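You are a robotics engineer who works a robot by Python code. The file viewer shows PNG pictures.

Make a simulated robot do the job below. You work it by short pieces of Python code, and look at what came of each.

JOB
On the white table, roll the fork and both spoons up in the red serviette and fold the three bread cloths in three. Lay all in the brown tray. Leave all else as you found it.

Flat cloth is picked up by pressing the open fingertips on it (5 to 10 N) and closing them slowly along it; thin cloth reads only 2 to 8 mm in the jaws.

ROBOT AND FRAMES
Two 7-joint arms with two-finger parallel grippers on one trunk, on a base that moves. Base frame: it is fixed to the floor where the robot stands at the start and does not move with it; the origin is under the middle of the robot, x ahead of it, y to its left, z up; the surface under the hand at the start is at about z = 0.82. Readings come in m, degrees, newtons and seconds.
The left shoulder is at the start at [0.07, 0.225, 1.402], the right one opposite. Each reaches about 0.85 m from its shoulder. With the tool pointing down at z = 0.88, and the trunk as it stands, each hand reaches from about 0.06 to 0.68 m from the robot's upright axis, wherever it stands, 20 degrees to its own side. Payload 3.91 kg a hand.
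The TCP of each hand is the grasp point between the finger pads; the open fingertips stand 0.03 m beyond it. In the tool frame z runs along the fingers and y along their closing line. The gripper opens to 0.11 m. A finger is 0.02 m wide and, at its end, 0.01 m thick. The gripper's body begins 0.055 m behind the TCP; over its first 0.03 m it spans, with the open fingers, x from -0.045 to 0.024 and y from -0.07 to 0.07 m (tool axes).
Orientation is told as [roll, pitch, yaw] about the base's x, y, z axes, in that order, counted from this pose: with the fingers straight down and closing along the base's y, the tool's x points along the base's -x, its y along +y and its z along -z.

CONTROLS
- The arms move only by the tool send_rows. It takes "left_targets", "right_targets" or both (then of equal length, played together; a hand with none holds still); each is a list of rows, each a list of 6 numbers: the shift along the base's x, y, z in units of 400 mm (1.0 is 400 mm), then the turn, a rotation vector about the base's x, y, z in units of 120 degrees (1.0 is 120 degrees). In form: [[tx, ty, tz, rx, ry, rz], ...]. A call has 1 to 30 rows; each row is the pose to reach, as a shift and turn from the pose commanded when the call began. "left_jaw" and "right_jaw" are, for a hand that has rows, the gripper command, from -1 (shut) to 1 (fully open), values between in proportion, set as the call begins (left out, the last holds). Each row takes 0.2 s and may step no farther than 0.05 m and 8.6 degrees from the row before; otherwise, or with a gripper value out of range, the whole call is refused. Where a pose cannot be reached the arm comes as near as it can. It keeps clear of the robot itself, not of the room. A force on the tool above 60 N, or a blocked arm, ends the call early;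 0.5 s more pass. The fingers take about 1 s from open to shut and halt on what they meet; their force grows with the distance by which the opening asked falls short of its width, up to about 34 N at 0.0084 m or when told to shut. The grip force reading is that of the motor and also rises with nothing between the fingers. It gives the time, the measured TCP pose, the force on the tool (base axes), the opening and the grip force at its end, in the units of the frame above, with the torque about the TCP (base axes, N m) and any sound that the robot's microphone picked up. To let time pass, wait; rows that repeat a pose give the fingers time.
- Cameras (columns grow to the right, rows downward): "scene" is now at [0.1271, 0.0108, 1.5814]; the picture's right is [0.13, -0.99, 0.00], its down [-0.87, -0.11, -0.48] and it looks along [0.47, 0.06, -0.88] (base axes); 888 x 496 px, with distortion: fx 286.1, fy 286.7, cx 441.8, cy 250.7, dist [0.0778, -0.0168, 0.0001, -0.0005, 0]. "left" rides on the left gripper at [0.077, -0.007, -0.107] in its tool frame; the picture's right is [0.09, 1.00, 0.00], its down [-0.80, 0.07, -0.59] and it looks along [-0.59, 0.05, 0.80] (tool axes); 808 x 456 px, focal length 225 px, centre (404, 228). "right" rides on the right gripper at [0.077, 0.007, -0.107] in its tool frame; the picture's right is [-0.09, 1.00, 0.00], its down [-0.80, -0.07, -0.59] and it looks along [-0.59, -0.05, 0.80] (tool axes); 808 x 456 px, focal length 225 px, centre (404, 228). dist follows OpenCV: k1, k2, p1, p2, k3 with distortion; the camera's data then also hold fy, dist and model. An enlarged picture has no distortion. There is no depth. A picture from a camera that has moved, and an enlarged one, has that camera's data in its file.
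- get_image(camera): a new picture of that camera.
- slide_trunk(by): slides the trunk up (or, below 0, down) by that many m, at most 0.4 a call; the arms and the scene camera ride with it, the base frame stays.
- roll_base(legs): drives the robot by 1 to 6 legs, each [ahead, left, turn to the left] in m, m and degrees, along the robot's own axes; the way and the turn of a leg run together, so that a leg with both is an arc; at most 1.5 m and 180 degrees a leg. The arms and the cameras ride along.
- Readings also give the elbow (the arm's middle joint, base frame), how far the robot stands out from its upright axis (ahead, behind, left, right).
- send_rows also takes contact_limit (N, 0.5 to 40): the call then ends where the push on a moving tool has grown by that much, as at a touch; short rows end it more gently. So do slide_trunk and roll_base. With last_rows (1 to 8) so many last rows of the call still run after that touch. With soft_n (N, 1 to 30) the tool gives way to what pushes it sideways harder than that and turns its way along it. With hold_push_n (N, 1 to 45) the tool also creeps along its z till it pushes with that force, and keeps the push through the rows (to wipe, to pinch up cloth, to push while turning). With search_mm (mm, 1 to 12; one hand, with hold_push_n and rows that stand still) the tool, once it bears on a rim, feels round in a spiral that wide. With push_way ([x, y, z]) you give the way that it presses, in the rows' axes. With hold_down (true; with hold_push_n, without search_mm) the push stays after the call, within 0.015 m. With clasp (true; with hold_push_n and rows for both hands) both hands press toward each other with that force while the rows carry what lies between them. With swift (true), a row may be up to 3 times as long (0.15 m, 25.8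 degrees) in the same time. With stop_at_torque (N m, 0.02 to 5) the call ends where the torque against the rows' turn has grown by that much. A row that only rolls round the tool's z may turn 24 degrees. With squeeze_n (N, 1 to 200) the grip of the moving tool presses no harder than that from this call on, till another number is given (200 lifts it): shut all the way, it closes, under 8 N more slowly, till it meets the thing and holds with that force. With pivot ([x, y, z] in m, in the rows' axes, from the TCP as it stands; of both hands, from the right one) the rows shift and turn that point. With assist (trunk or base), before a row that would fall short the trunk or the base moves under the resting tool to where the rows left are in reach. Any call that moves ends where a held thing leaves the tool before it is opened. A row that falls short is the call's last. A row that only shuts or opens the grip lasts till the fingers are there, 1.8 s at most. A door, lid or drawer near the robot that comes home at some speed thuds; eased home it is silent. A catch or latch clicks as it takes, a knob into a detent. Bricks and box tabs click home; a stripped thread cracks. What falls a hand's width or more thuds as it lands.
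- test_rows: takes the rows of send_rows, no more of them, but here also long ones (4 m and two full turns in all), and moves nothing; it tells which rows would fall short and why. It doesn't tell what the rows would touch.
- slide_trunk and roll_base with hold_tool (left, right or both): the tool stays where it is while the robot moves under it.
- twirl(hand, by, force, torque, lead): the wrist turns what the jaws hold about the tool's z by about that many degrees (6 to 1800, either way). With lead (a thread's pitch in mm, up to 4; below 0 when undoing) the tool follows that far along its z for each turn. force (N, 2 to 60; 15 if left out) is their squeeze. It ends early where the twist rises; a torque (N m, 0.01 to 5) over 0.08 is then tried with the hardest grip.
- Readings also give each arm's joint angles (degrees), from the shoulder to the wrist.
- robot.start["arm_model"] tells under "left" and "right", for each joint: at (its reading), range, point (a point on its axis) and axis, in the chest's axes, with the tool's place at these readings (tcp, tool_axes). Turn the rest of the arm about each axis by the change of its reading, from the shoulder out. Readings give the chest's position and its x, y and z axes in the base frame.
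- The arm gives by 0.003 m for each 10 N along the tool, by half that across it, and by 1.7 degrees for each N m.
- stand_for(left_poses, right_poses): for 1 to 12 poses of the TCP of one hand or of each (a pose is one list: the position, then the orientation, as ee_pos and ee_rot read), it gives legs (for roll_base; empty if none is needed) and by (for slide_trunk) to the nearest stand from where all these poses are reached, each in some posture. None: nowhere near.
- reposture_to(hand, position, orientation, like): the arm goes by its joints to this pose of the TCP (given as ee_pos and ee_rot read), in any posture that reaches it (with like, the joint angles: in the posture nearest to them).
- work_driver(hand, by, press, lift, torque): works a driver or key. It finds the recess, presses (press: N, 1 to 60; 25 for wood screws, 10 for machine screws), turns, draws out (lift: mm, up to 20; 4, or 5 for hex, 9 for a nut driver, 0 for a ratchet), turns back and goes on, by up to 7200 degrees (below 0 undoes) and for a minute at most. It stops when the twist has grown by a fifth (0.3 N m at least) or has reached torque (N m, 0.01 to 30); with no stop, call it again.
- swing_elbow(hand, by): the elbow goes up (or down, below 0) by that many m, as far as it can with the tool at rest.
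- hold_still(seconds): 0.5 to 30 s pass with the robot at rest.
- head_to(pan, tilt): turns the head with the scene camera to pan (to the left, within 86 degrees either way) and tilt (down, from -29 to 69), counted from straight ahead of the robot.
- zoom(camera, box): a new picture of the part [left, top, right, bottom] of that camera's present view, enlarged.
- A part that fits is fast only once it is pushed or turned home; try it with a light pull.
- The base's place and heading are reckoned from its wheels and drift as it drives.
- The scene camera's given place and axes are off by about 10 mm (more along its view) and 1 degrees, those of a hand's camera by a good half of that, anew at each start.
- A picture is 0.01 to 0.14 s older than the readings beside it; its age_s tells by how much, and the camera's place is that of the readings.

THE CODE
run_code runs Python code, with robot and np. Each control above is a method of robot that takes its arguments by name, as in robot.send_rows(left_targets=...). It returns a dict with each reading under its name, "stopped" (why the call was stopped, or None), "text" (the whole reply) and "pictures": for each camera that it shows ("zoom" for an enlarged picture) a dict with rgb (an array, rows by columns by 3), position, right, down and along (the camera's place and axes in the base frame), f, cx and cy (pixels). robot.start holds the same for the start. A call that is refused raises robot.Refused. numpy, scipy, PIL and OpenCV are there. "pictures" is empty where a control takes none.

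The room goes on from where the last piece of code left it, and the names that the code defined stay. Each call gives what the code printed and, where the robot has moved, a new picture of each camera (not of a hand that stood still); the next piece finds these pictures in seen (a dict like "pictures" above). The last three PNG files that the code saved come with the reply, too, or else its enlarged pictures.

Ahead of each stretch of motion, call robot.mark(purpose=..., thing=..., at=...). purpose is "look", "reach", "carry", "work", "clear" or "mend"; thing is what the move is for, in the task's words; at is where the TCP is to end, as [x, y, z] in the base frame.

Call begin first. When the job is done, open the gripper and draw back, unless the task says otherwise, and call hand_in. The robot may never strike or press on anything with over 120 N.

Request:
begin()

```text
The code runs in /workdir/runs/start0.
clock: 0.0
left_ee_pos: [0.3758, 0.6155, 1.0963]
left_ee_rot: [-0.1, 0.0, 0.0]
left_ft_force: [0.0, 0.0, 0.0]
left_moment: [0.0, 0.0, 0.0]
left_finger_gap: 0.1098
left_grip_force: 0.0
left_joint angles: [-23.3, 105.2, -3.5, 79.1, -65.2, 18.8, 85.9]
left_elbow: [0.119, 0.515, 1.465]
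right_ee_pos: [0.4811, -0.4996, 0.9367]
right_ee_rot: [-0.1, 0.0, 0.0]
right_ft_force: [0.0, 0.0, 0.0]
right_moment: [0.0, 0.0, 0.0]
right_finger_gap: 0.1098
right_grip_force: 0.1
right_joint angles: [18.7, 12.1, 31.7, 70.5, 2.3, -92.4, -36.0]
right_elbow: [0.179, -0.298, 1.132]
trunk travel left (down, up): [-0.897, 0.043]
robot x, y, heading: [-0.0036, -0.0008, -0.1]
stands out: [0.53, 0.26, 0.69, 0.57]
chest position: [0.0046, 0.0014, 1.4019]
chest axes: [[1.0, 0.0, -0.0033], [0.0, 1.0, -0.001], [0.0033, 0.001, 1.0]]
head pan, tilt: [7.3, 61.3]
at 0 s; pictures: scene, right, left
```

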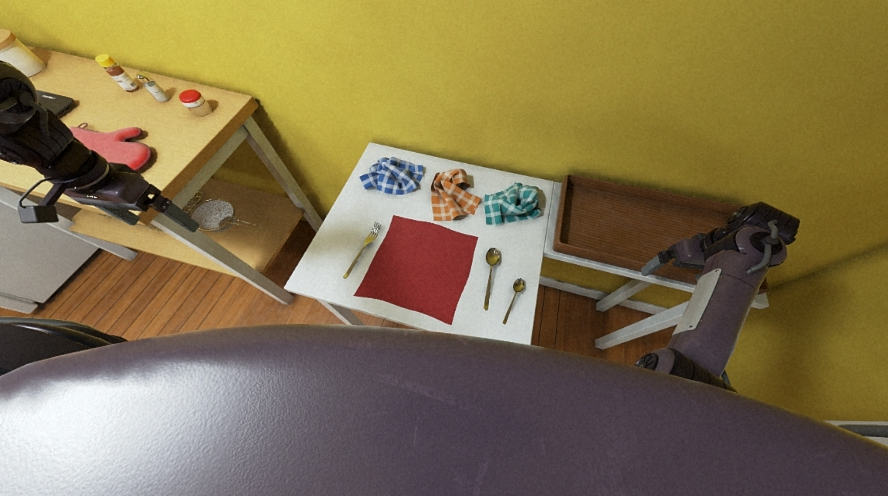

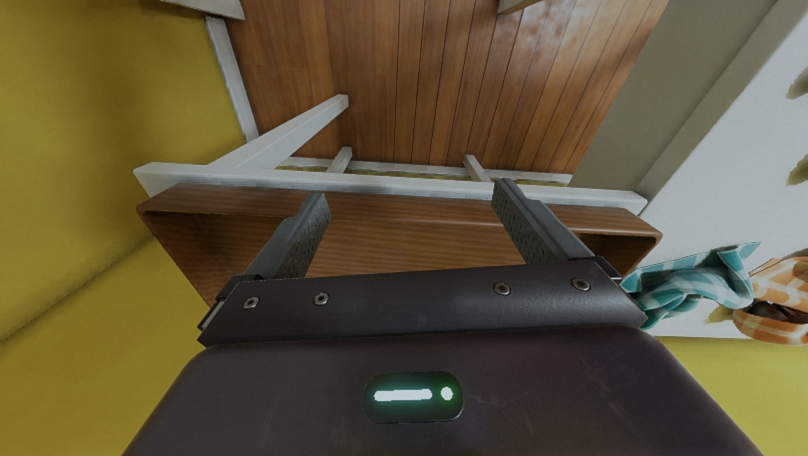

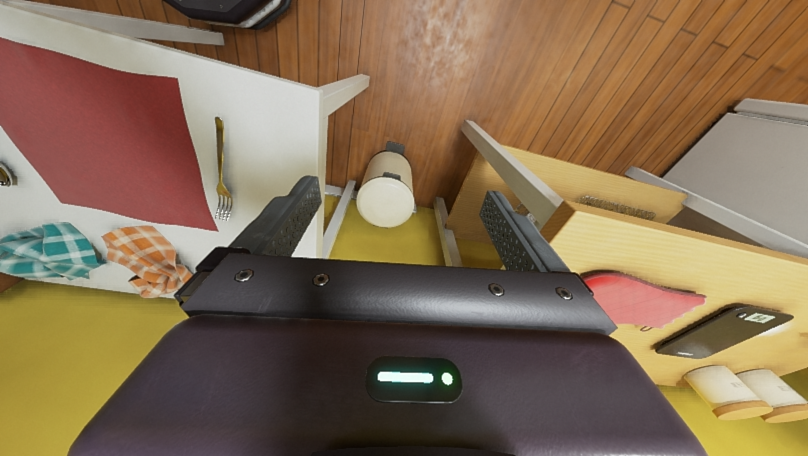

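```python
print(robot.start.keys())
for k,v in robot.start['pictures'].items():
    print(k, {a:(b if a!='rgb' else b.shape) for a,b in v.items()})
print(robot.start['arm_model'])
z1=robot.zoom(camera='scene',box=[270,130,580,350])
z2=robot.zoom(camera='scene',box=[345,140,555,250])
z3=robot.zoom(camera='scene',box=[530,150,790,330])
print(z1['text'])
print({a:(b if a!='rgb' else b.shape) for a,b in z1['pictures']['zoom'].items()})
```

```text
dict_keys(['stopped', 'text', 'clock', 'left_ee_pos', 'left_ee_rot', 'left_ft_force', 'left_moment', 'left_finger_gap', 'left_grip_force', 'left_joint angles', 'left_elbow', 'right_ee_pos', 'right_ee_rot', 'right_ft_force', 'right_moment', 'right_finger_gap', 'right_grip_force', 'right_joint angles', 'right_elbow', 'trunk travel left (down, up)', 'robot x, y, heading', 'stands out', 'chest position', 'chest axes', 'head pan, tilt', 'pictures', 'arm_model'])
scene {'position': array([0.1271, 0.0108, 1.5814]), 'right': array([ 1.274e-01, -9.918e-01,  6.000e-04]), 'down': array([-0.8712, -0.1122, -0.478 ]), 'along': array([ 0.4742,  0.0604, -0.8783]), 'f': 286.1, 'cx': 441.8, 'cy': 250.7, 'fy': 286.7, 'dist': array([ 0.0778, -0.0168,  0.0001, -0.0005,  0.    ]), 'model': 'radial', 'age_s': 0.108, 'rgb': (496, 888, 3)}
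right {'position': array([ 0.4038, -0.4923,  1.0435]), 'right': array([ 0.0885,  0.9961, -0.0021]), 'down': array([ 0.8009, -0.07  ,  0.5947]), 'along': array([ 0.5923, -0.0543, -0.8039]), 'f': 224.9, 'cx': 404.0, 'cy': 228.0, 'age_s': 0.12, 'rgb': (456, 808, 3)}
left {'position': array([0.2984, 0.6095, 1.2034]), 'right': array([-0.0877,  0.9961, -0.0018]), 'down': array([0.8013, 0.0716, 0.594 ]), 'along': array([ 0.5918,  0.0506, -0.8045]), 'f': 224.9, 'cx': 404.0, 'cy': 228.0, 'age_s': 0.095, 'rgb': (456, 808, 3)}
{'left': {'at': [-23.3, 105.22, -3.49, 79.05, -65.2, 18.8, 85.94], 'range': [[-66.0, 170.0], [-23.0, 147.0], [-147.0, 147.0], [2.0, 144.0], [-84.0, 84.0], [-115.0, 115.0], [-172.0, 172.0]], 'point': [[0.0654, 0.1536, 0.0006], [0.0654, 0.2236, 0.0006], [0.0747, 0.3104, 0.0224], [0.1142, 0.5134, 0.0644], [0.3688, 0.589, -0.0408], [0.3676, 0.6132, -0.1118], [0.3679, 0.6132, -0.1668]], 'axis': [[0.0, -1.0, -0.001], [0.9197, 0.0004, -0.3926], [-0.103, -0.9647, -0.2423], [-0.4341, 0.2628, -0.8617], [0.0688, -0.944, -0.3226], [-0.9975, -0.0707, -0.0059], [-0.0058, -0.0008, 1.0]], 'slides': [False, False, False, False, False, False, False], 'tcp': [0.3687, 0.6134, -0.3018], 'tool_axes': [[-1.0, 0.0002, -0.0058], [0.0002, 1.0, 0.0008], [0.0058, 0.0008, -1.0]]}, 'right': {'at': [18.66, 12.05, 31.74, 70.5, 2.25, -92.44, -35.96], 'range': [[-66.0, 170.0], [-23.0, 147.0], [-147.0, 147.0], [2.0, 144.0], [-84.0, 84.0], [-115.0, 115.0], [-172.0, 172.0]], 'point': [[0.0654, -0.1564, 0.0003], [0.0654, -0.2264, 0.0002], [0.0938, -0.2451, -0.0831], [0.1756, -0.2991, -0.27], [0.4131, -0.4576, -0.2764], [0.4738, -0.5016, -0.2729], [0.4741, -0.5016, -0.3279]], 'axis': [[0.0, -1.0, -0.001], [-0.9464, 0.0003, -0.323], [0.3159, -0.2079, -0.9257], [-0.5552, -0.8317, -0.0026], [0.0409,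 -0.0242, -0.9989], [-0.5874, -0.8093, -0.0045], [0.0064, 0.0009, -1.0]], 'slides': [False, False, False, False, False, False, False], 'tcp': [0.475, -0.5015, -0.4629], 'tool_axes': [[-1.0, 0.0003, -0.0064], [0.0003, 1.0, 0.0009], [0.0064, 0.0009, -1.0]]}}
2.30 times; it has an f, cx and cy of its own
{'position': array([0.1271, 0.0108, 1.5814]), 'right': array([ 1.274e-01, -9.918e-01,  6.000e-04]), 'down': array([-0.8712, -0.1122, -0.478 ]), 'along': array([ 0.4742,  0.0604, -0.8783]), 'f': 656.8, 'cx': 480.1, 'cy': 272.8, 'age_s': 0.108, 'rgb': (498, 888, 3)}
at 0 s; pictures: 002_zoom.png, 003_zoom.png, 004_zoom.png
```

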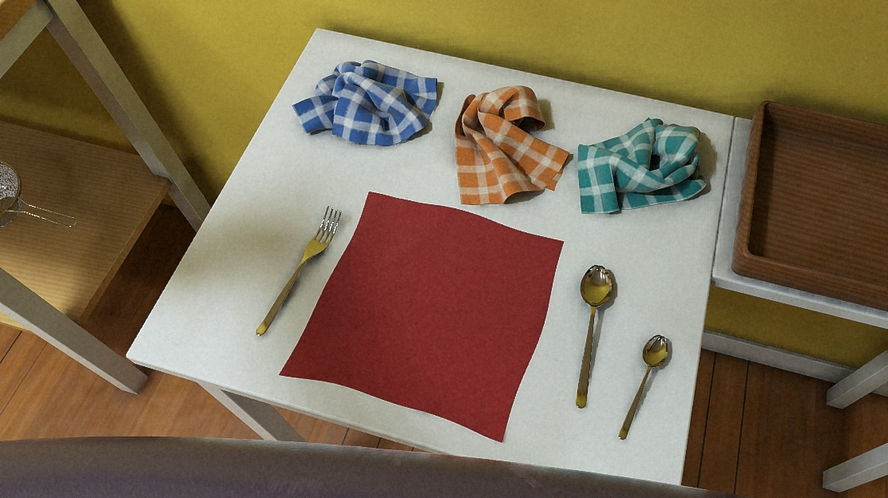

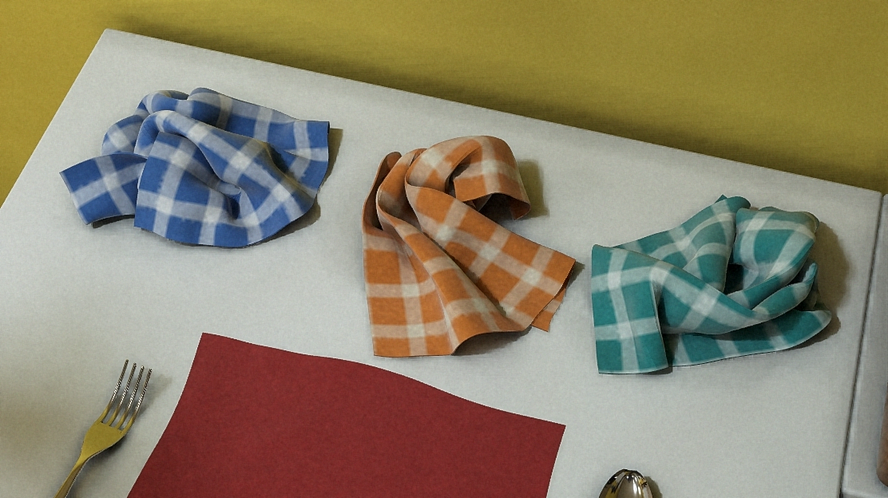

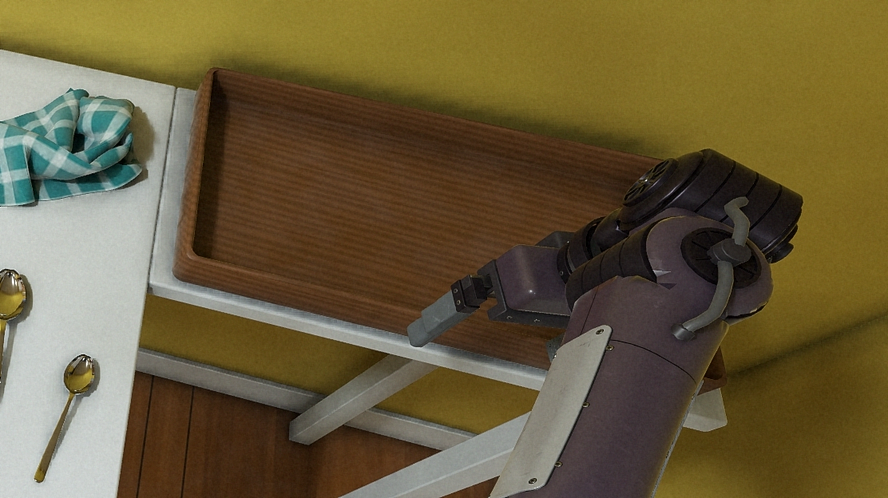

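```python
import cv2, time
from PIL import Image
from scipy.spatial.transform import Rotation as Rot
def unproj_ray(p,u,v):
    if 'dist' in p and p['dist'] is not None:
        K=np.array([[p['f'],0,p['cx']],[0,p.get('fy',p['f']),p['cy']],[0,0,1]])
        x,y=cv2.undistortPoints(np.array([[[u,v]]],float),K,np.array(p['dist'],float)).ravel()
    else:
        x=(u-p['cx'])/p['f']; y=(v-p['cy'])/p['f']
    d=x*np.array(p['right'])+y*np.array(p['down'])+np.array(p['along'])
    return np.array(p['position']),d/np.linalg.norm(d)
def unproj(p,u,v,z):
    o,d=unproj_ray(p,u,v); t=(z-o[2])/d[2]; return o+t*d
def proj(p,P):
    P=np.atleast_2d(P)-np.array(p['position'])
    x=P@np.array(p['right']); y=P@np.array(p['down']); z=P@np.array(p['along'])
    z=np.where(z<1e-3,np.nan,z)
    x=x/z;y=y/z
    if 'dist' in p and p['dist'] is not None:
        k1,k2,p1,p2,k3=p['dist']; r2=x*x+y*y
        s=1+k1*r2+k2*r2**2+k3*r2**3
        x,y=x*s+2*p1*x*y+p2*(r2+2*x*x), y*s+p1*(r2+2*y*y)+2*p2*x*y
    return np.stack([x*p['f']+p['cx'],y*p.get('fy',p['f'])+p['cy']],-1)
def tri(obs):
    A=np.zeros((3,3));b=np.zeros(3)
    for p,u,v in obs:
        o,d=unproj_ray(p,u,v);M=np.eye(3)-np.outer(d,d);A+=M;b+=M@o
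    X=np.linalg.solve(A,b)
    return X,[np.round(proj(p,X)[0]-[u,v],1) for p,u,v in obs]
def ortho(p,z,xr,yr,res=0.001,name=None,grid=0.05,marks=None):
    xs=np.arange(xr[1],xr[0],-res); ys=np.arange(yr[1],yr[0],-res)
    X,Y=np.meshgrid(xs,ys,indexing='ij')
    uv=proj(p,np.stack([X.ravel(),Y.ravel(),np.full(X.size,z)],-1))
    uv=np.nan_to_num(uv,nan=-10).astype(np.float32)
    im=cv2.remap(np.ascontiguousarray(p['rgb']),uv[:,0].reshape(X.shape),uv[:,1].reshape(X.shape),cv2.INTER_CUBIC)
    im=np.ascontiguousarray(im)
    if grid:
        ov=im.copy()
        for x in np.arange(np.ceil(xr[0]/grid)*grid,xr[1],grid):
            r=int(round((xr[1]-x)/res)); cv2.line(ov,(0,r),(im.shape[1],r),(0,0,0),1)
        for y in np.arange(np.ceil(yr[0]/grid)*grid,yr[1],grid):
            c=int(round((yr[1]-y)/res)); cv2.line(ov,(c,0),(c,im.shape[0]),(0,0,0),1)
        im=cv2.addWeighted(ov,0.25,im,0.75,0)
        for x in np.arange(np.ceil(xr[0]/grid)*grid,xr[1],grid):
            r=int(round((xr[1]-x)/res)); cv2.putText(im,'%.2f'%x,(0,r-2),0,0.4,(255,0,255),1)
        for y in np.arange(np.ceil(yr[0]/grid)*grid,yr[1],grid):
            c=int(round((yr[1]-y)/res)); cv2.putText(im,'%.2f'%y,(c+1,12),0,0.4,(255,0,255),1)
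    if marks is not None:
        for m in marks:
            cv2.circle(im,(int(round((yr[1]-m[1])/res)),int(round((xr[1]-m[0])/res))),3,(0,255,0),-1)
    if name: Image.fromarray(im).save(name)
    return im
P1=z1['pictures']['zoom'];P2=z2['pictures']['zoom'];P3=z3['pictures']['zoom']
S0=robot.start['pictures']
for n,(u,v) in dict(tFL=(318,28),tFR=(735,117),tNL=(127,355),tNR=(683,482),sFL=(369,192),sFR=(564,241),sNR=(503,442),sNL=(279,375),forkH=(260,334),forkT=(334,208),spH=(581,407),spT=(598,265),tsH=(622,438),tsT=(659,335)).items():
    print(n,unproj(P1,u,v,0.82).round(3))
print('tri NL corner',tri([(P1,127,355),(S0['left'],320,88)]))
print('tri sNL',tri([(P1,279,375),(S0['left'],178,78)]))
print('tri sFL',tri([(P1,369,192),(S0['left'],219,231)]))
print('tri forkH',tri([(P1,260,334),(S0['left'],218,117)]))
for n,(u,v) in dict(trFL=(211,67),trNL=(178,255),trNR=(727,375),shNL=(150,283),shFL=(176,87),shNR=(727,425)).items():
    print(n,unproj(P3,u,v,0.82).round(3),unproj(P3,u,v,0.86).round(3))
ortho(P1,0.82,(0.15,0.85),(-0.35,0.55),0.001,'o1.png')
ortho(S0['scene'],0.82,(0.1,0.9),(-1.0,0.6),0.0015,'o2.png',grid=0.1)
```

```text
tFL [0.962 0.388 0.82 ]
tFR [ 0.854 -0.286  0.82 ]
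tNL [0.368 0.481 0.82 ]
tNR [ 0.302 -0.197  0.82 ]
sFL [0.647 0.236 0.82 ]
sFR [ 0.601 -0.043  0.82 ]
sNR [0.32  0.008 0.82 ]
sNL [0.367 0.288 0.82 ]
forkH [0.416 0.326 0.82 ]
forkT [0.614 0.278 0.82 ]
spH [ 0.373 -0.079  0.82 ]
spT [ 0.57  -0.091  0.82 ]
tsH [ 0.343 -0.128  0.82 ]
tsT [ 0.479 -0.171  0.82 ]
tri NL corner (array([0.35414994, 0.4848716 , 0.81637864]), [array([-5.9, 11. ]), array([-1.4, 10.8])])
tri sNL (array([0.35512608, 0.28786811, 0.82161472]), [array([-3. ,  8.4]), array([0.9, 8.3])])
tri sFL (array([0.6371074 , 0.23348564, 0.81840778]), [array([0.1, 6.6]), array([0.2, 4.2])])
tri forkH (array([0.403195  , 0.32484501, 0.82264562]), [array([-2.6,  8.7]), array([0.4, 7.7])])
trFL [ 0.894 -0.33   0.82 ] [ 0.854 -0.312  0.86 ]
trNL [ 0.611 -0.274  0.82 ] [ 0.586 -0.259  0.86 ]
trNR [ 0.539 -0.817  0.82 ] [ 0.518 -0.773  0.86 ]
shNL [ 0.572 -0.242  0.82 ] [ 0.548 -0.228  0.86 ]
shFL [ 0.855 -0.285  0.82 ] [ 0.817 -0.269  0.86 ]
shNR [ 0.484 -0.797  0.82 ] [ 0.465 -0.754  0.86 ]
at 0 s; pictures: o1.png, o2.png
```

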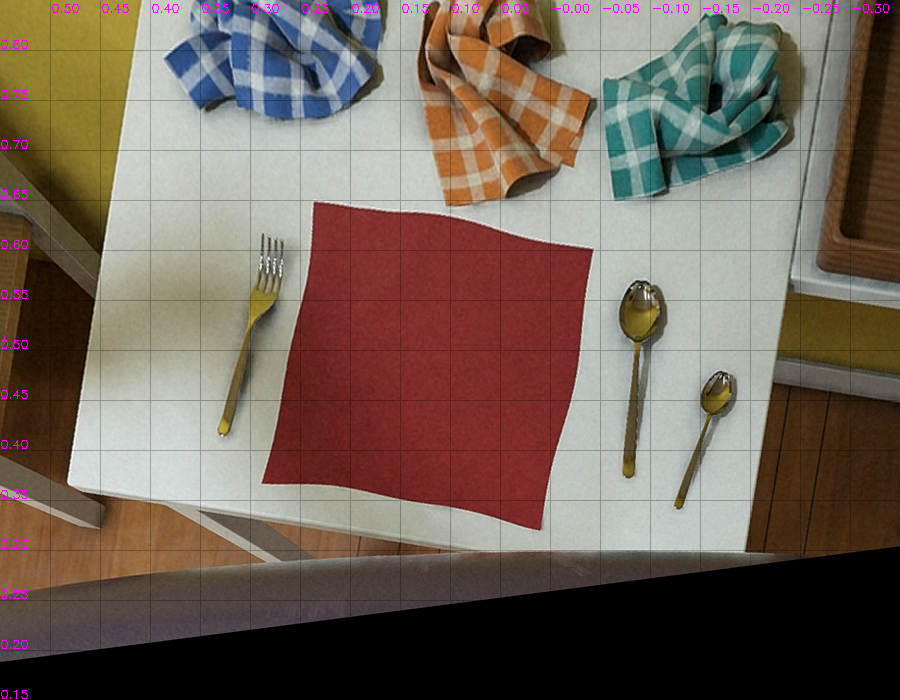

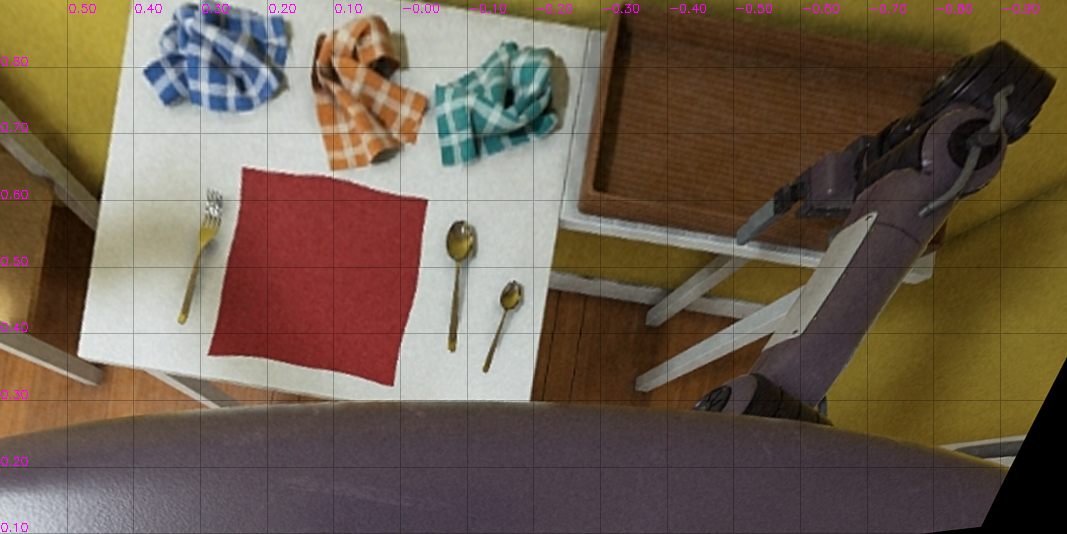

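```python
t=time.time()
Zb=robot.zoom(camera='scene',box=[340,145,445,205])['pictures']['zoom']
Zo=robot.zoom(camera='scene',box=[405,160,515,228])['pictures']['zoom']
Zt=robot.zoom(camera='scene',box=[465,172,565,232])['pictures']['zoom']
print(time.time()-t, Zb['f'],Zo['f'],Zt['f'])
print([m for m in dir(robot) if not m.startswith('_')])
```

```text
1.2888147830963135 2402.6 2117.4 2390.3
['Refused', 'start']
at 0 s; pictures: 005_zoom.png, 006_zoom.png, 007_zoom.png
```

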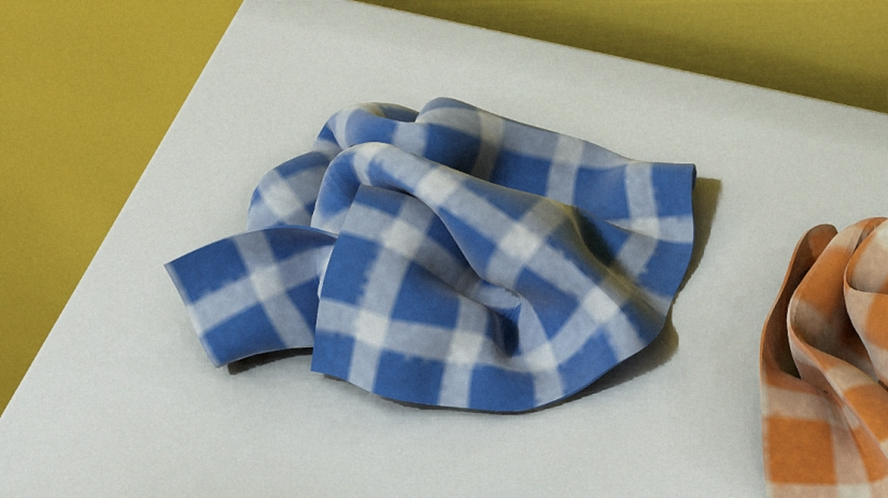

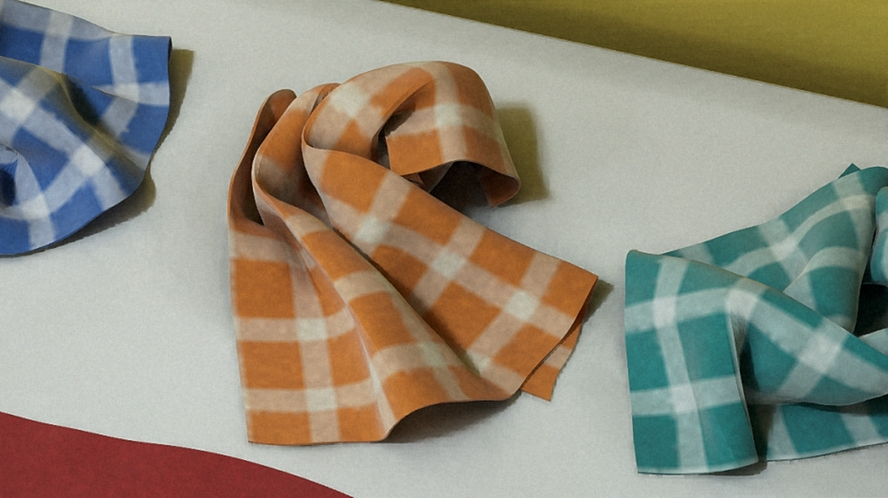

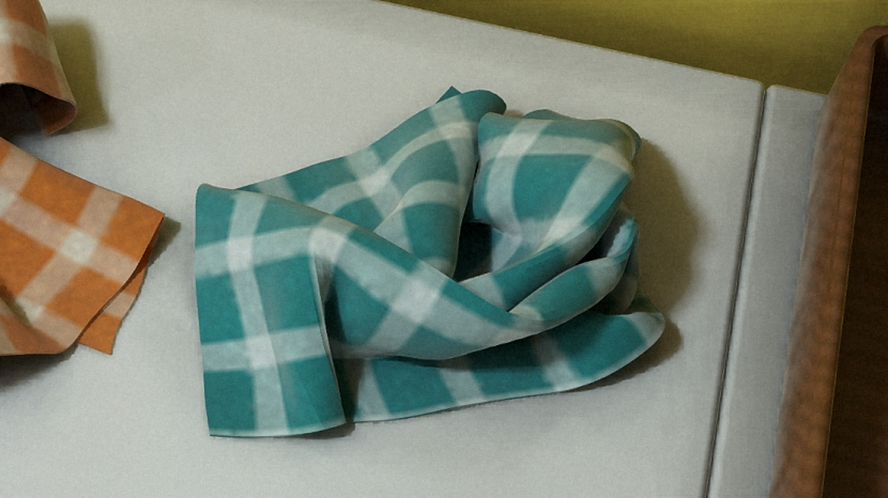

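```python
AM=robot.start['arm_model']
R0=np.array([[-1,0,0],[0,1,0],[0,0,-1.]])
def rpy2R(r): return Rot.from_euler('xyz',r,degrees=True).as_matrix()@R0
def R2rpy(R): return Rot.from_matrix(R@R0.T).as_euler('xyz',degrees=True)
def fk(h,q,pts=False):
    m=AM[h];R=np.eye(3);t=np.zeros(3);P=[];A=[]
    for i in range(7):
        a=np.array(m['axis'][i]);a=a/np.linalg.norm(a);p=np.array(m['point'][i])
        P.append(R@p+t);A.append(R@a)
        Ri=Rot.from_rotvec(a*np.radians(q[i]-m['at'][i])).as_matrix()
        t=R@(p-Ri@p)+t;R=R@Ri
    pos=R@np.array(m['tcp'])+t;Rt=R@np.array(m['tool_axes']).T
    return (pos,Rt,np.array(P),np.array(A)) if pts else (pos,Rt)
for h in ['left','right']:
    p,R,P,A=fk(h,AM[h]['at'],True);print(h,p,np.round(np.linalg.norm(np.diff(P,axis=0),axis=1),3),np.linalg.norm(p-P[5]))
Zs=robot.zoom(camera='scene',box=[460,235,560,335])['pictures']['zoom']
Zf=robot.zoom(camera='scene',box=[310,205,420,305])['pictures']['zoom']
Zr=robot.zoom(camera='scene',box=[535,160,655,285])['pictures']['zoom']
```

```text
left [ 0.3687  0.6134 -0.3018] [0.07  0.09  0.211 0.286 0.075 0.055] 0.19000328944520933
right [ 0.475  -0.5015 -0.4629] [0.07  0.09  0.211 0.286 0.075 0.055] 0.19000381575115802
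at 0 s; pictures: 008_zoom.png, 009_zoom.png, 010_zoom.png
```

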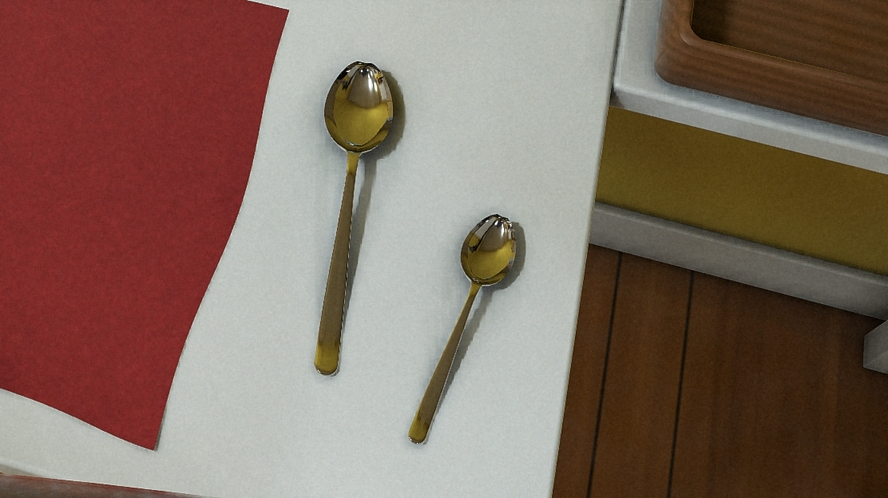

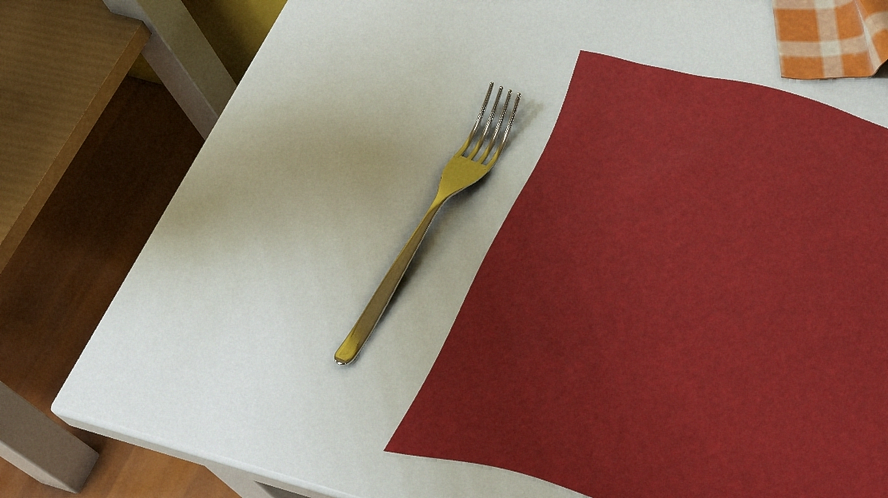

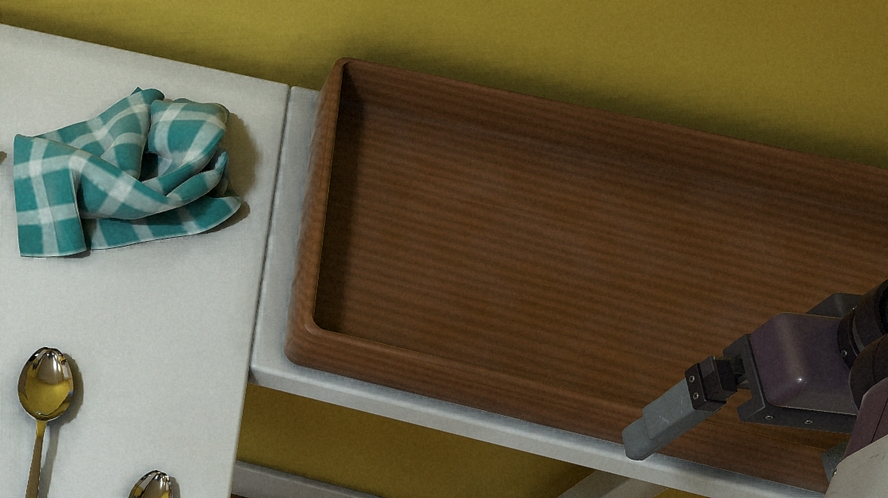

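```python
for z in (0.85,0.86,0.87):
    print(z,[unproj(Zr,u,v,z).round(3) for u,v in [(313,322),(344,62),(600,415),(800,150)]], unproj(P3,724,372,z).round(3))
print('bottom',[unproj(Zr,u,v,0.82).round(3) for u,v in [(286,358),(300,366),(620,442),(363,120),(700,200)]])
print('top outer',[unproj(Zr,u,v,z).round(3) for z in (0.85,0.86,0.87) for u,v in [(620,405),]])
# right camera
pr=S0['right']
print('tray NL top',tri([(Zr,303,332),(pr,661,236)]),'NL bottom',tri([(Zr,290,362),(pr,634,209)]))
print('shelf NL',tri([(Zr,249,368),(pr,648,202)]))
print('shelf NR',tri([(P3,727,422),(pr,133,170)]))
for z in (0.85,0.86,0.87): print(z,unproj(pr,661,236,z).round(3),unproj(pr,136,209,z).round(3))
print(unproj(pr,634,209,.82).round(3),unproj(pr,175,184,.82).round(3))
for n,(p,u,v,z) in dict(spH=(Zs,326,375,.822),spN=(Zs,354,155,.832),spT=(Zs,361,62,.835),spL=(Zs,324,110,.832),spR=(Zs,394,110,.832),tsH=(Zs,416,443,.822),tsN=(Zs,476,284,.83),tsT=(Zs,497,214,.83),tsL=(Zs,461,250,.83),tsR=(Zs,516,255,.83),fH=(Zf,341,364,.822),fN=(Zf,436,205,.832),fT=(Zf,506,89,.835)).items():
    print(n,unproj(p,u,v,z).round(4))
ortho(S0['left'],0.82,(0.25,0.75),(-0.1,0.55),0.001,'o1.png')
ortho(P1,0.82,(0.25,0.75),(-0.1,0.55),0.001,'o2.png')
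```

```text
0.85 [array([ 0.598, -0.278,  0.85 ]), array([ 0.858, -0.32 ,  0.85 ]), array([ 0.547, -0.472,  0.85 ]), array([ 0.81 , -0.674,  0.85 ])] [ 0.526 -0.782  0.85 ]
0.86 [array([ 0.592, -0.274,  0.86 ]), array([ 0.848, -0.315,  0.86 ]), array([ 0.541, -0.466,  0.86 ]), array([ 0.801, -0.665,  0.86 ])] [ 0.521 -0.771  0.86 ]
0.87 [array([ 0.586, -0.27 ,  0.87 ]), array([ 0.838, -0.311,  0.87 ]), array([ 0.536, -0.459,  0.87 ]), array([ 0.791, -0.655,  0.87 ])] [ 0.515 -0.761  0.87 ]
bottom [array([ 0.583, -0.267,  0.82 ]), array([ 0.578, -0.277,  0.82 ]), array([ 0.544, -0.503,  0.82 ]), array([ 0.824, -0.344,  0.82 ]), array([ 0.774, -0.608,  0.82 ])]
top outer [array([ 0.557, -0.488,  0.85 ]), array([ 0.551, -0.481,  0.86 ]), array([ 0.545, -0.474,  0.87 ])]
tray NL top (array([ 0.56564919, -0.25774509,  0.87595287]), [array([-2.4,  8. ]), array([-0.6,  6. ])]) NL bottom (array([ 0.55810791, -0.25983117,  0.84198889]), [array([-2.2, 10.5]), array([-0.5,  7.3])])
shelf NL (array([ 0.55806238, -0.2348762 ,  0.82897206]), [array([-1.7,  9. ]), array([-0.5,  6.2])])
shelf NR (array([ 0.46890852, -0.76379643,  0.84264596]), [array([-8.1,  6.2]), array([-5.7,  7.4])])
0.85 [ 0.582 -0.226  0.85 ] [ 0.499 -0.773  0.85 ]
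0.86 [ 0.573 -0.24   0.86 ] [ 0.494 -0.758  0.86 ]
0.87 [ 0.563 -0.253  0.87 ] [ 0.489 -0.744  0.87 ]
[ 0.564 -0.239  0.82 ] [ 0.488 -0.749  0.82 ]
spH [ 0.3712 -0.0786  0.822 ]
spN [ 0.5002 -0.0864  0.832 ]
spT [ 0.5607 -0.0873  0.835 ]
spL [ 0.5273 -0.0676  0.832 ]
spR [ 0.5325 -0.1083  0.832 ]
tsH [ 0.3405 -0.1278  0.822 ]
tsN [ 0.4308 -0.1571  0.83  ]
tsT [ 0.4745 -0.1687  0.83  ]
tsL [ 0.4499 -0.1487  0.83  ]
tsR [ 0.4509 -0.1791  0.83  ]
fH [0.4135 0.326  0.822 ]
fN [0.5174 0.295  0.832 ]
fT [0.6028 0.2717 0.835 ]
at 0 s; pictures: o1.png, o2.png
```

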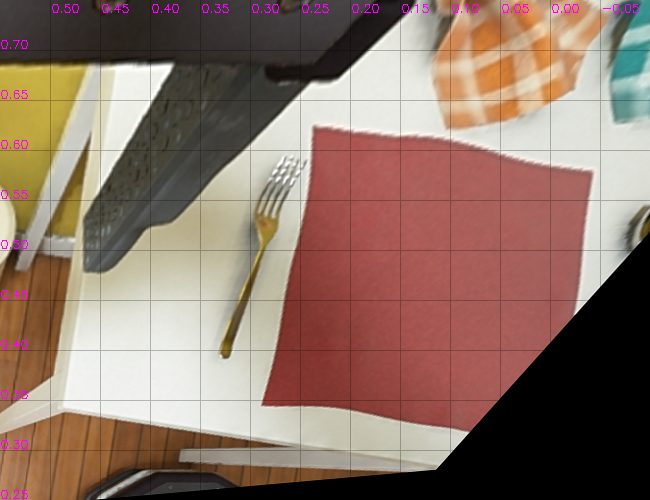

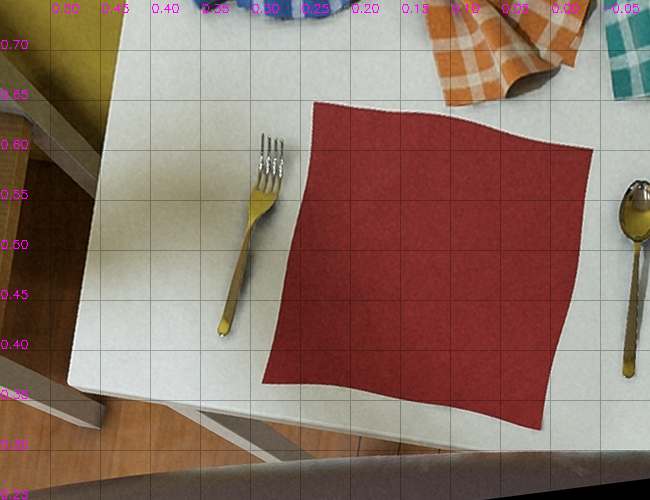

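```python
pl=S0['left']
print('legs',unproj(pl,368,80,0).round(3),unproj(pl,222,40,0).round(3),unproj(pl,445,200,0).round(3),unproj(pl,468,123,0).round(3))
print('right cam legs',[unproj(pr,u,v,0).round(3) for u,v in [(347,100),(243,15),(500,12),(347,148),(470,157)]])
for z in (0.05,0.15,0.25): print('base',z,[unproj(pl,u,v,z).round(3) for u,v in [(165,2),(215,25),(255,28),(288,10)]])
a=robot.zoom(camera='left',box=[100,0,420,160])
b=robot.zoom(camera='left',box=[160,150,340,300])
ortho(pl,0.0,(-0.1,1.0),(-0.6,0.9),0.002,'o1.png',grid=0.1)
Image.fromarray(a['pictures']['zoom']['rgb']).save('a.png');Image.fromarray(b['pictures']['zoom']['rgb']).save('b.png')
```

```text
legs [0.377 0.452 0.   ] [ 0.292 -0.146  0.   ] [0.95  0.915 0.   ] [0.513 0.944 0.   ]
right cam legs [array([ 0.508, -0.736,  0.   ]), array([ 0.228, -1.028,  0.   ]), array([ 0.298, -0.16 ,  0.   ]), array([ 0.697, -0.782,  0.   ]), array([ 0.788, -0.219,  0.   ])]
base 0.05 [array([ 0.199, -0.281,  0.05 ]), array([ 0.249, -0.124,  0.05 ]), array([0.244, 0.027, 0.05 ]), array([0.182, 0.164, 0.05 ])]
base 0.15 [array([ 0.208, -0.203,  0.15 ]), array([ 0.253, -0.06 ,  0.15 ]), array([0.249, 0.077, 0.15 ]), array([0.192, 0.203, 0.15 ])]
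base 0.25 [array([ 0.216, -0.126,  0.25 ]), array([0.257, 0.004, 0.25 ]), array([0.254, 0.128, 0.25 ]), array([0.202, 0.241, 0.25 ])]
at 0 s; pictures: o1.png, a.png, b.png
```

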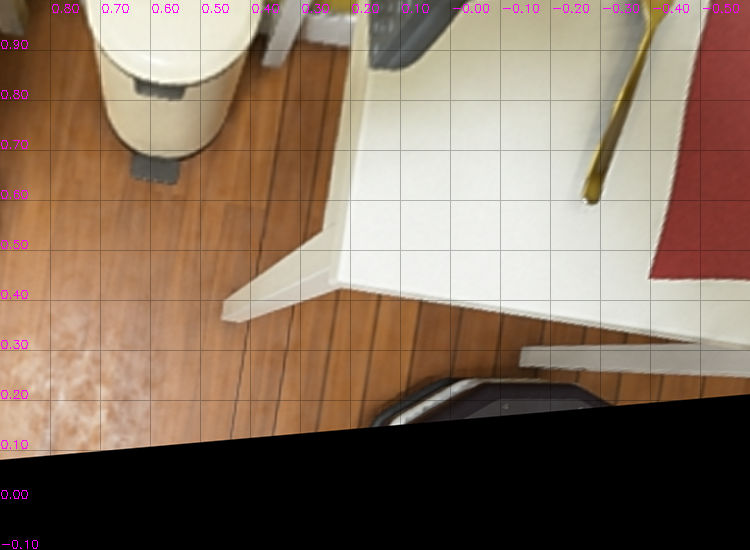

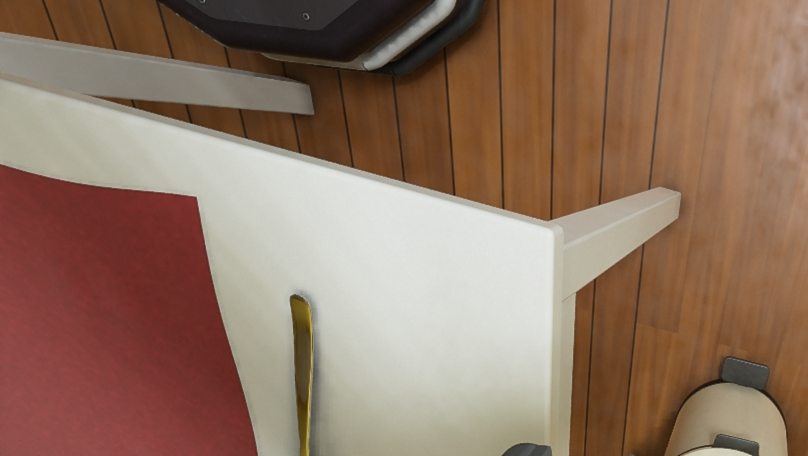

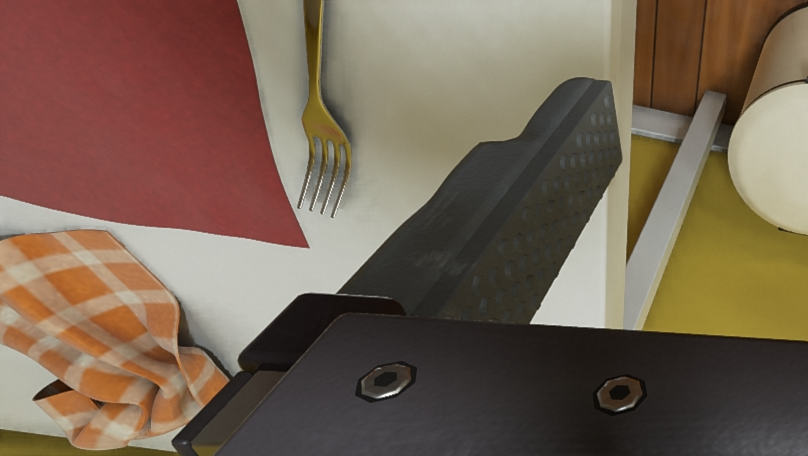

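```python
from scipy.spatial.transform import Slerp
from scipy.interpolate import CubicSpline, PchipInterpolator
ST={'r':robot.start}
LOG=[]
def upd(r):
    if 'left_ee_pos' in r: ST['r']={**ST['r'],**{k:v for k,v in r.items() if k!='pictures'}}
    return r
def pose(h):
    r=ST['r']; return np.array(r[h+'_ee_pos'],float),rpy2R(r[h+'_ee_rot'])
def Ry(yaw,tilt=0,tdir=0):
    # yaw about z; then the fingertips swing by tilt degrees toward the horizontal direction tdir
    R=Rot.from_euler('z',yaw,degrees=True).as_matrix()@R0
    d=np.array([np.cos(np.radians(tdir)),np.sin(np.radians(tdir)),0])
    ax=np.cross([0,0,-1.],d)
    return Rot.from_rotvec(ax*np.radians(tilt)).as_matrix()@R
def jaw(g): return float(np.clip(g/0.055-1,-1,1))
def dense(h,wps,start=None):
    p0,Rs=start if start is not None else pose(h)
    Ps=[p0];Rl=[Rs]
    for w in wps:
        Ps.append(np.array(w[0],float));Rl.append(Rl[-1] if w[1] is None else w[1])
    return np.array(Ps),Rot.from_matrix(np.array(Rl))
def plan(L=None,R=None,v=0.04,w=7.0,nmin=2,ease=True):
    H={h:dense(h,x) for h,x in (('left',L),('right',R)) if x is not None}
    K=len(next(iter(H.values()))[0])
    assert all(len(x[0])==K for x in H.values())
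    seg=np.full(K-1,1e-3)
    for P,Rr in H.values():
        seg=np.maximum(seg,np.maximum(np.linalg.norm(np.diff(P,axis=0),axis=1)/v,np.degrees((Rr[1:]*Rr[:-1].inv()).magnitude())/w))
    T=np.r_[0,np.cumsum(seg)]
    n=max(nmin,int(np.ceil(T[-1]+(1 if ease else 0))))
    while True:
        if ease and n>=3:
            st=np.ones(n);st[0]=0.55;st[-1]=0.45
        else: st=np.ones(n)
        t=np.cumsum(st)/st.sum()*T[-1];t[-1]=T[-1];t=np.clip(t,0,T[-1])
        out={};ok=True
        for h,(P,Rr) in H.items():
            pp=PchipInterpolator(T,P)(t) if K>2 else P[0]+np.outer(t/T[-1],P[1]-P[0])
            rr=Slerp(T,Rr)(t)
            rel=rr*Rr[0].inv()
            allp=np.vstack([P[:1],pp]);allr=Rot.concatenate([Rr[0],rr])
            if np.linalg.norm(np.diff(allp,axis=0),axis=1).max()>0.0495 or np.degrees((allr[1:]*allr[:-1].inv()).magnitude()).max()>8.5: ok=False
            out[h+'_targets']=np.hstack([(pp-P[0])/0.4,np.degrees(rel.as_rotvec())/120]).tolist()
        if ok: return out
        n+=1
def show(r,hs=('left','right')):
    s='t=%s stopped=%s'%(r.get('clock'),r.get('stopped'))
    for h in hs:
        s+='\n  %s %s %s F%s gap %s grip %s q%s'%(h,r[h+'_ee_pos'],r[h+'_ee_rot'],r[h+'_ft_force'],r[h+'_finger_gap'],r[h+'_grip_force'],np.round(r[h+'_joint angles']).astype(int).tolist())
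    print(s)
def go(L=None,R=None,lg=None,rg=None,v=0.04,w=7.0,nmin=2,ease=True,hold=0,test=False,quiet=False,**kw):
    a=plan(L,R,v,w,nmin,ease)
    for k in a: a[k]+= [a[k][-1]]*hold
    if test:
        r=robot.test_rows(**a);print(len(next(iter(a.values()))),'rows:',r['text']);return r
    if lg is not None: a['left_jaw']=jaw(lg)
    if rg is not None: a['right_jaw']=jaw(rg)
    t0=time.time()
    r=upd(robot.send_rows(**a,**kw));LOG.append(r)
    if not quiet: show(r,[h for h,x in (('left',L),('right',R)) if x is not None])
    extra=[l for l in r['text'].split('\n') if not any(l.startswith(k) for k in ('clock','left_','right_','trunk travel','robot x','stands out','chest','head pan'))]
    if extra: print('  >>',' | '.join(extra),'(%.0fs real)'%(time.time()-t0))
    return r
L=[([0.482,0.302,1.05],Ry(-16))];R=[([0.458,-0.084,1.05],Ry(-2.6))]
go(L=[([0.42,0.48,1.08],Ry(-8))]+L,R=[([0.47,-0.35,1.01],Ry(-1))]+R,test=True)
robot.mark(purpose='reach',thing='fork and big spoon',at=[0.482,0.302,1.05])
r=go(L=[([0.42,0.48,1.08],Ry(-8))]+L,R=[([0.47,-0.35,1.01],Ry(-1))]+R,lg=0.04,rg=0.04)
print(r['text']);print(r['pictures'].keys())
```

```text
12 rows: every row is in reach
t=6.1 stopped=None
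  left [0.48, 0.3016, 1.0514] [0.0, 0.0, -15.8] F[0.5, 2.5, 0.8] gap 0.0395 grip 0.0 q[-63, 137, 32, 100, -49, 13, 126]
  right [0.4572, -0.0844, 1.0501] [0.1, 0.1, -2.5] F[-0.9, 0.9, 1.7] gap 0.0399 grip 0.1 q[87, 27, -102, 96, -77, -5, 162]
  >> left joints allow a turn about the tool's z of: [300.0, -50.0] | right joints allow a turn about the tool's z of: [10.0, -350.0] (4s real)
clock: 6.1
left_ee_pos: [0.48, 0.3016, 1.0514]
left_ee_rot: [0.0, 0.0, -15.8]
left_ft_force: [0.5, 2.5, 0.8]
left_moment: [-0.31, 0.12, -0.05]
left_finger_gap: 0.0395
left_grip_force: 0.0
left_joint angles: [-62.6, 136.9, 32.2, 100.2, -49.2, 12.9, 126.0]
left_elbow: [0.279, 0.422, 1.493]
right_ee_pos: [0.4572, -0.0844, 1.0501]
right_ee_rot: [0.1, 0.1, -2.5]
right_ft_force: [-0.9, 0.9, 1.7]
right_moment: [0.04, -0.15, -0.22]
right_finger_gap: 0.0399
right_grip_force: 0.1
right_joint angles: [86.6, 26.7, -102.1, 96.3, -76.6, -4.6, 161.9]
right_elbow: [0.346, -0.342, 1.383]
left joints allow a turn about the tool's z of: [300.0, -50.0]
right joints allow a turn about the tool's z of: [10.0, -350.0]
trunk travel left (down, up): [-0.897, 0.043]
robot x, y, heading: [-0.0036, -0.0008, -0.1]
stands out: [0.53, 0.26, 0.5, 0.41]
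chest position: [0.0061, 0.0012, 1.4039]
chest axes: [[1.0, 0.0, -0.0043], [0.0, 1.0, -0.0008], [0.0043, 0.0008, 1.0]]
head pan, tilt: [7.3, 61.3]
dict_keys([])
at 6 s; pictures: scene, right, left
```

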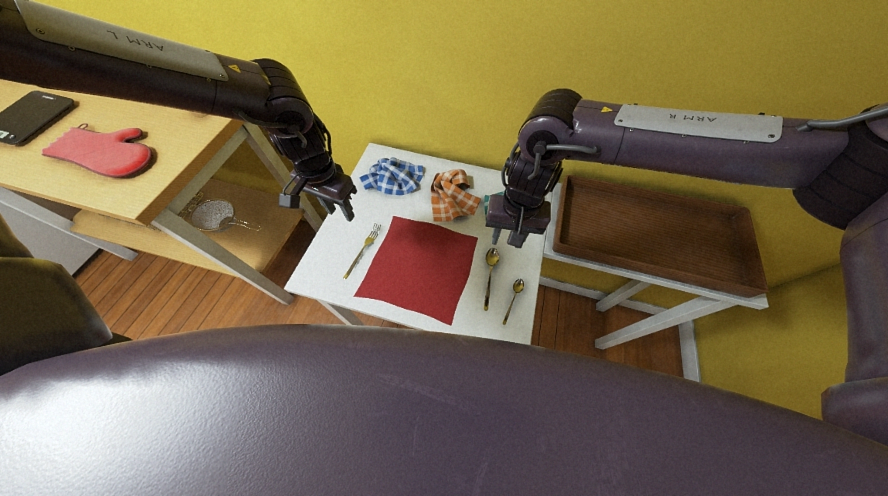

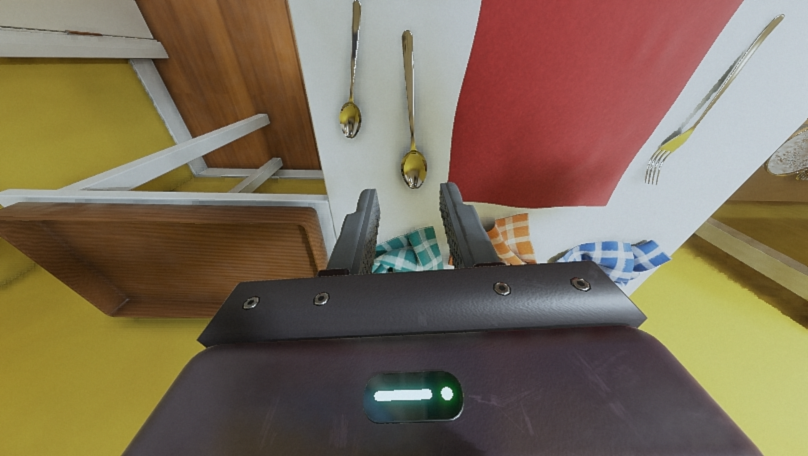

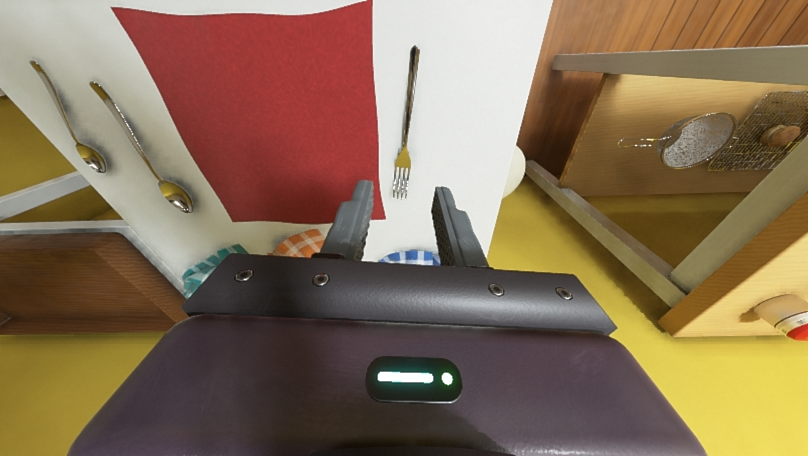

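```python
S1={k:v for k,v in seen.items()}
ST1=dict(ST['r'])
for k,v in S1.items(): print(k,{a:b for a,b in v.items() if a!='rgb'})
def Z(cam,box): return robot.zoom(camera=cam,box=box)['pictures']['zoom']
A1=Z('scene',[270,130,580,350])
A2=Z('right',[310,0,790,270])
A3=Z('left',[10,0,490,270])
```

```text
scene {'position': array([0.1288, 0.0106, 1.5833]), 'right': array([ 1.275e-01, -9.918e-01,  3.000e-04]), 'down': array([-0.8717, -0.1121, -0.4771]), 'along': array([ 0.4733,  0.0606, -0.8788]), 'f': 286.1, 'cx': 441.8, 'cy': 250.7, 'fy': 286.7, 'dist': array([ 0.0778, -0.0168,  0.0001, -0.0005,  0.    ]), 'model': 'radial', 'age_s': 0.116}
right {'position': array([ 0.3804, -0.0739,  1.1571]), 'right': array([0.1314, 0.9914, 0.    ]), 'down': array([ 0.7977, -0.1057,  0.5938]), 'along': array([ 0.5887, -0.078 , -0.8046]), 'f': 224.9, 'cx': 404.0, 'cy': 228.0, 'age_s': 0.094}
left {'position': array([0.4035, 0.3169, 1.1585]), 'right': array([ 0.186 ,  0.9825, -0.0013]), 'down': array([ 0.7896, -0.1487,  0.5953]), 'along': array([ 0.5848, -0.1118, -0.8035]), 'f': 224.9, 'cx': 404.0, 'cy': 228.0, 'age_s': 0.102}
at 6 s; pictures: 016_zoom.png, 017_zoom.png, 018_zoom.png
```

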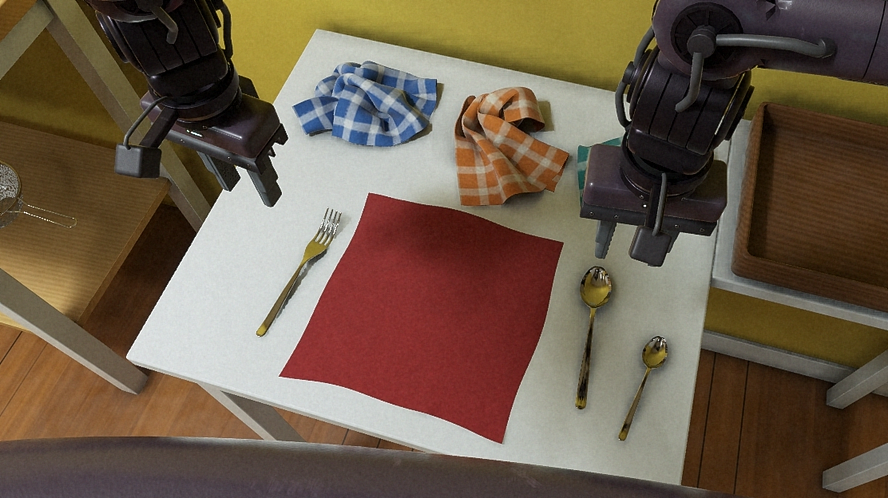

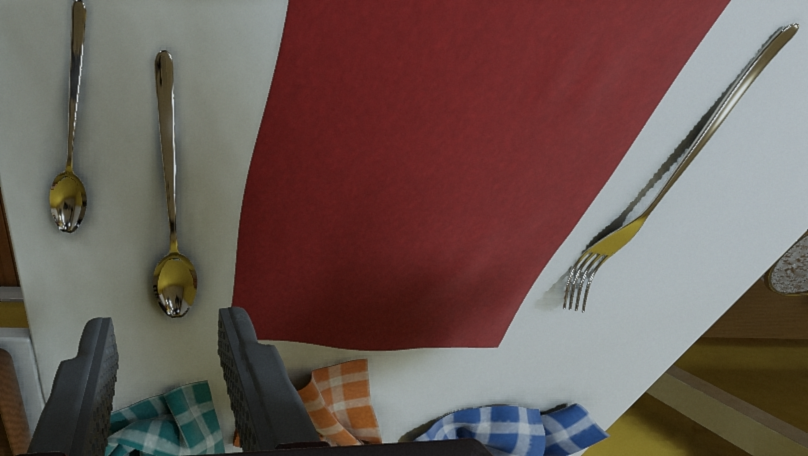

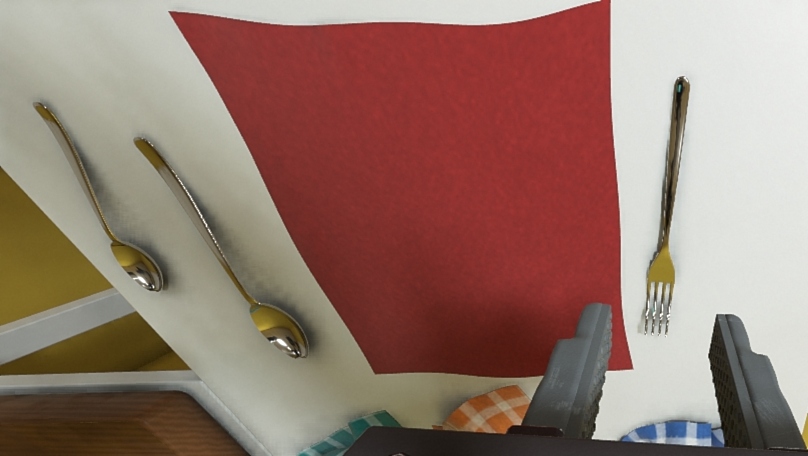

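```python
def tipmarks(p,h,st=None,name=None):
    st=st or ST['r']
    P=np.array(st[h+'_ee_pos']);R=rpy2R(st[h+'_ee_rot']);g=st[h+'_finger_gap']
    im=np.ascontiguousarray(p['rgb']).copy()
    for s in (-1,1):
        c=[P+R@np.array([x,s*(g/2+y),0.03]) for x,y in [(-.01,0),(.01,0),(.01,.01),(-.01,.01)]]
        uv=proj(p,np.array(c));print(h,s,uv.round(1).tolist())
        cv2.polylines(im,[np.round(uv).astype(np.int32)],True,(0,255,0),1)
    if name: Image.fromarray(im).save(name)
    return im
B1=Z('scene',[315,185,385,235]);B2=Z('scene',[470,210,540,260]);B3=Z('left',[340,160,480,240])
tipmarks(B1,'left',name='a.png');tipmarks(B2,'right',name='b.png');tipmarks(B3,'left',name='c.png')
```

```text
left -1 [[414.4, 348.8], [368.4, 414.1], [405.2, 428.3], [450.8, 362.6]]
left 1 [[272.4, 295.0], [225.1, 358.9], [189.3, 345.1], [237.0, 281.5]]
right -1 [[510.8, 349.9], [505.8, 426.7], [550.9, 433.5], [555.3, 356.5]]
right 1 [[334.5, 323.7], [326.9, 399.7], [282.4, 393.0], [290.6, 317.2]]
left -1 [[201.6, 289.5], [203.5, 144.6], [117.3, 137.6], [121.8, 283.5]]
left 1 [[512.2, 313.0], [538.3, 171.9], [621.6, 178.7], [589.6, 318.9]]
at 6 s; pictures: a.png, b.png, c.png
```

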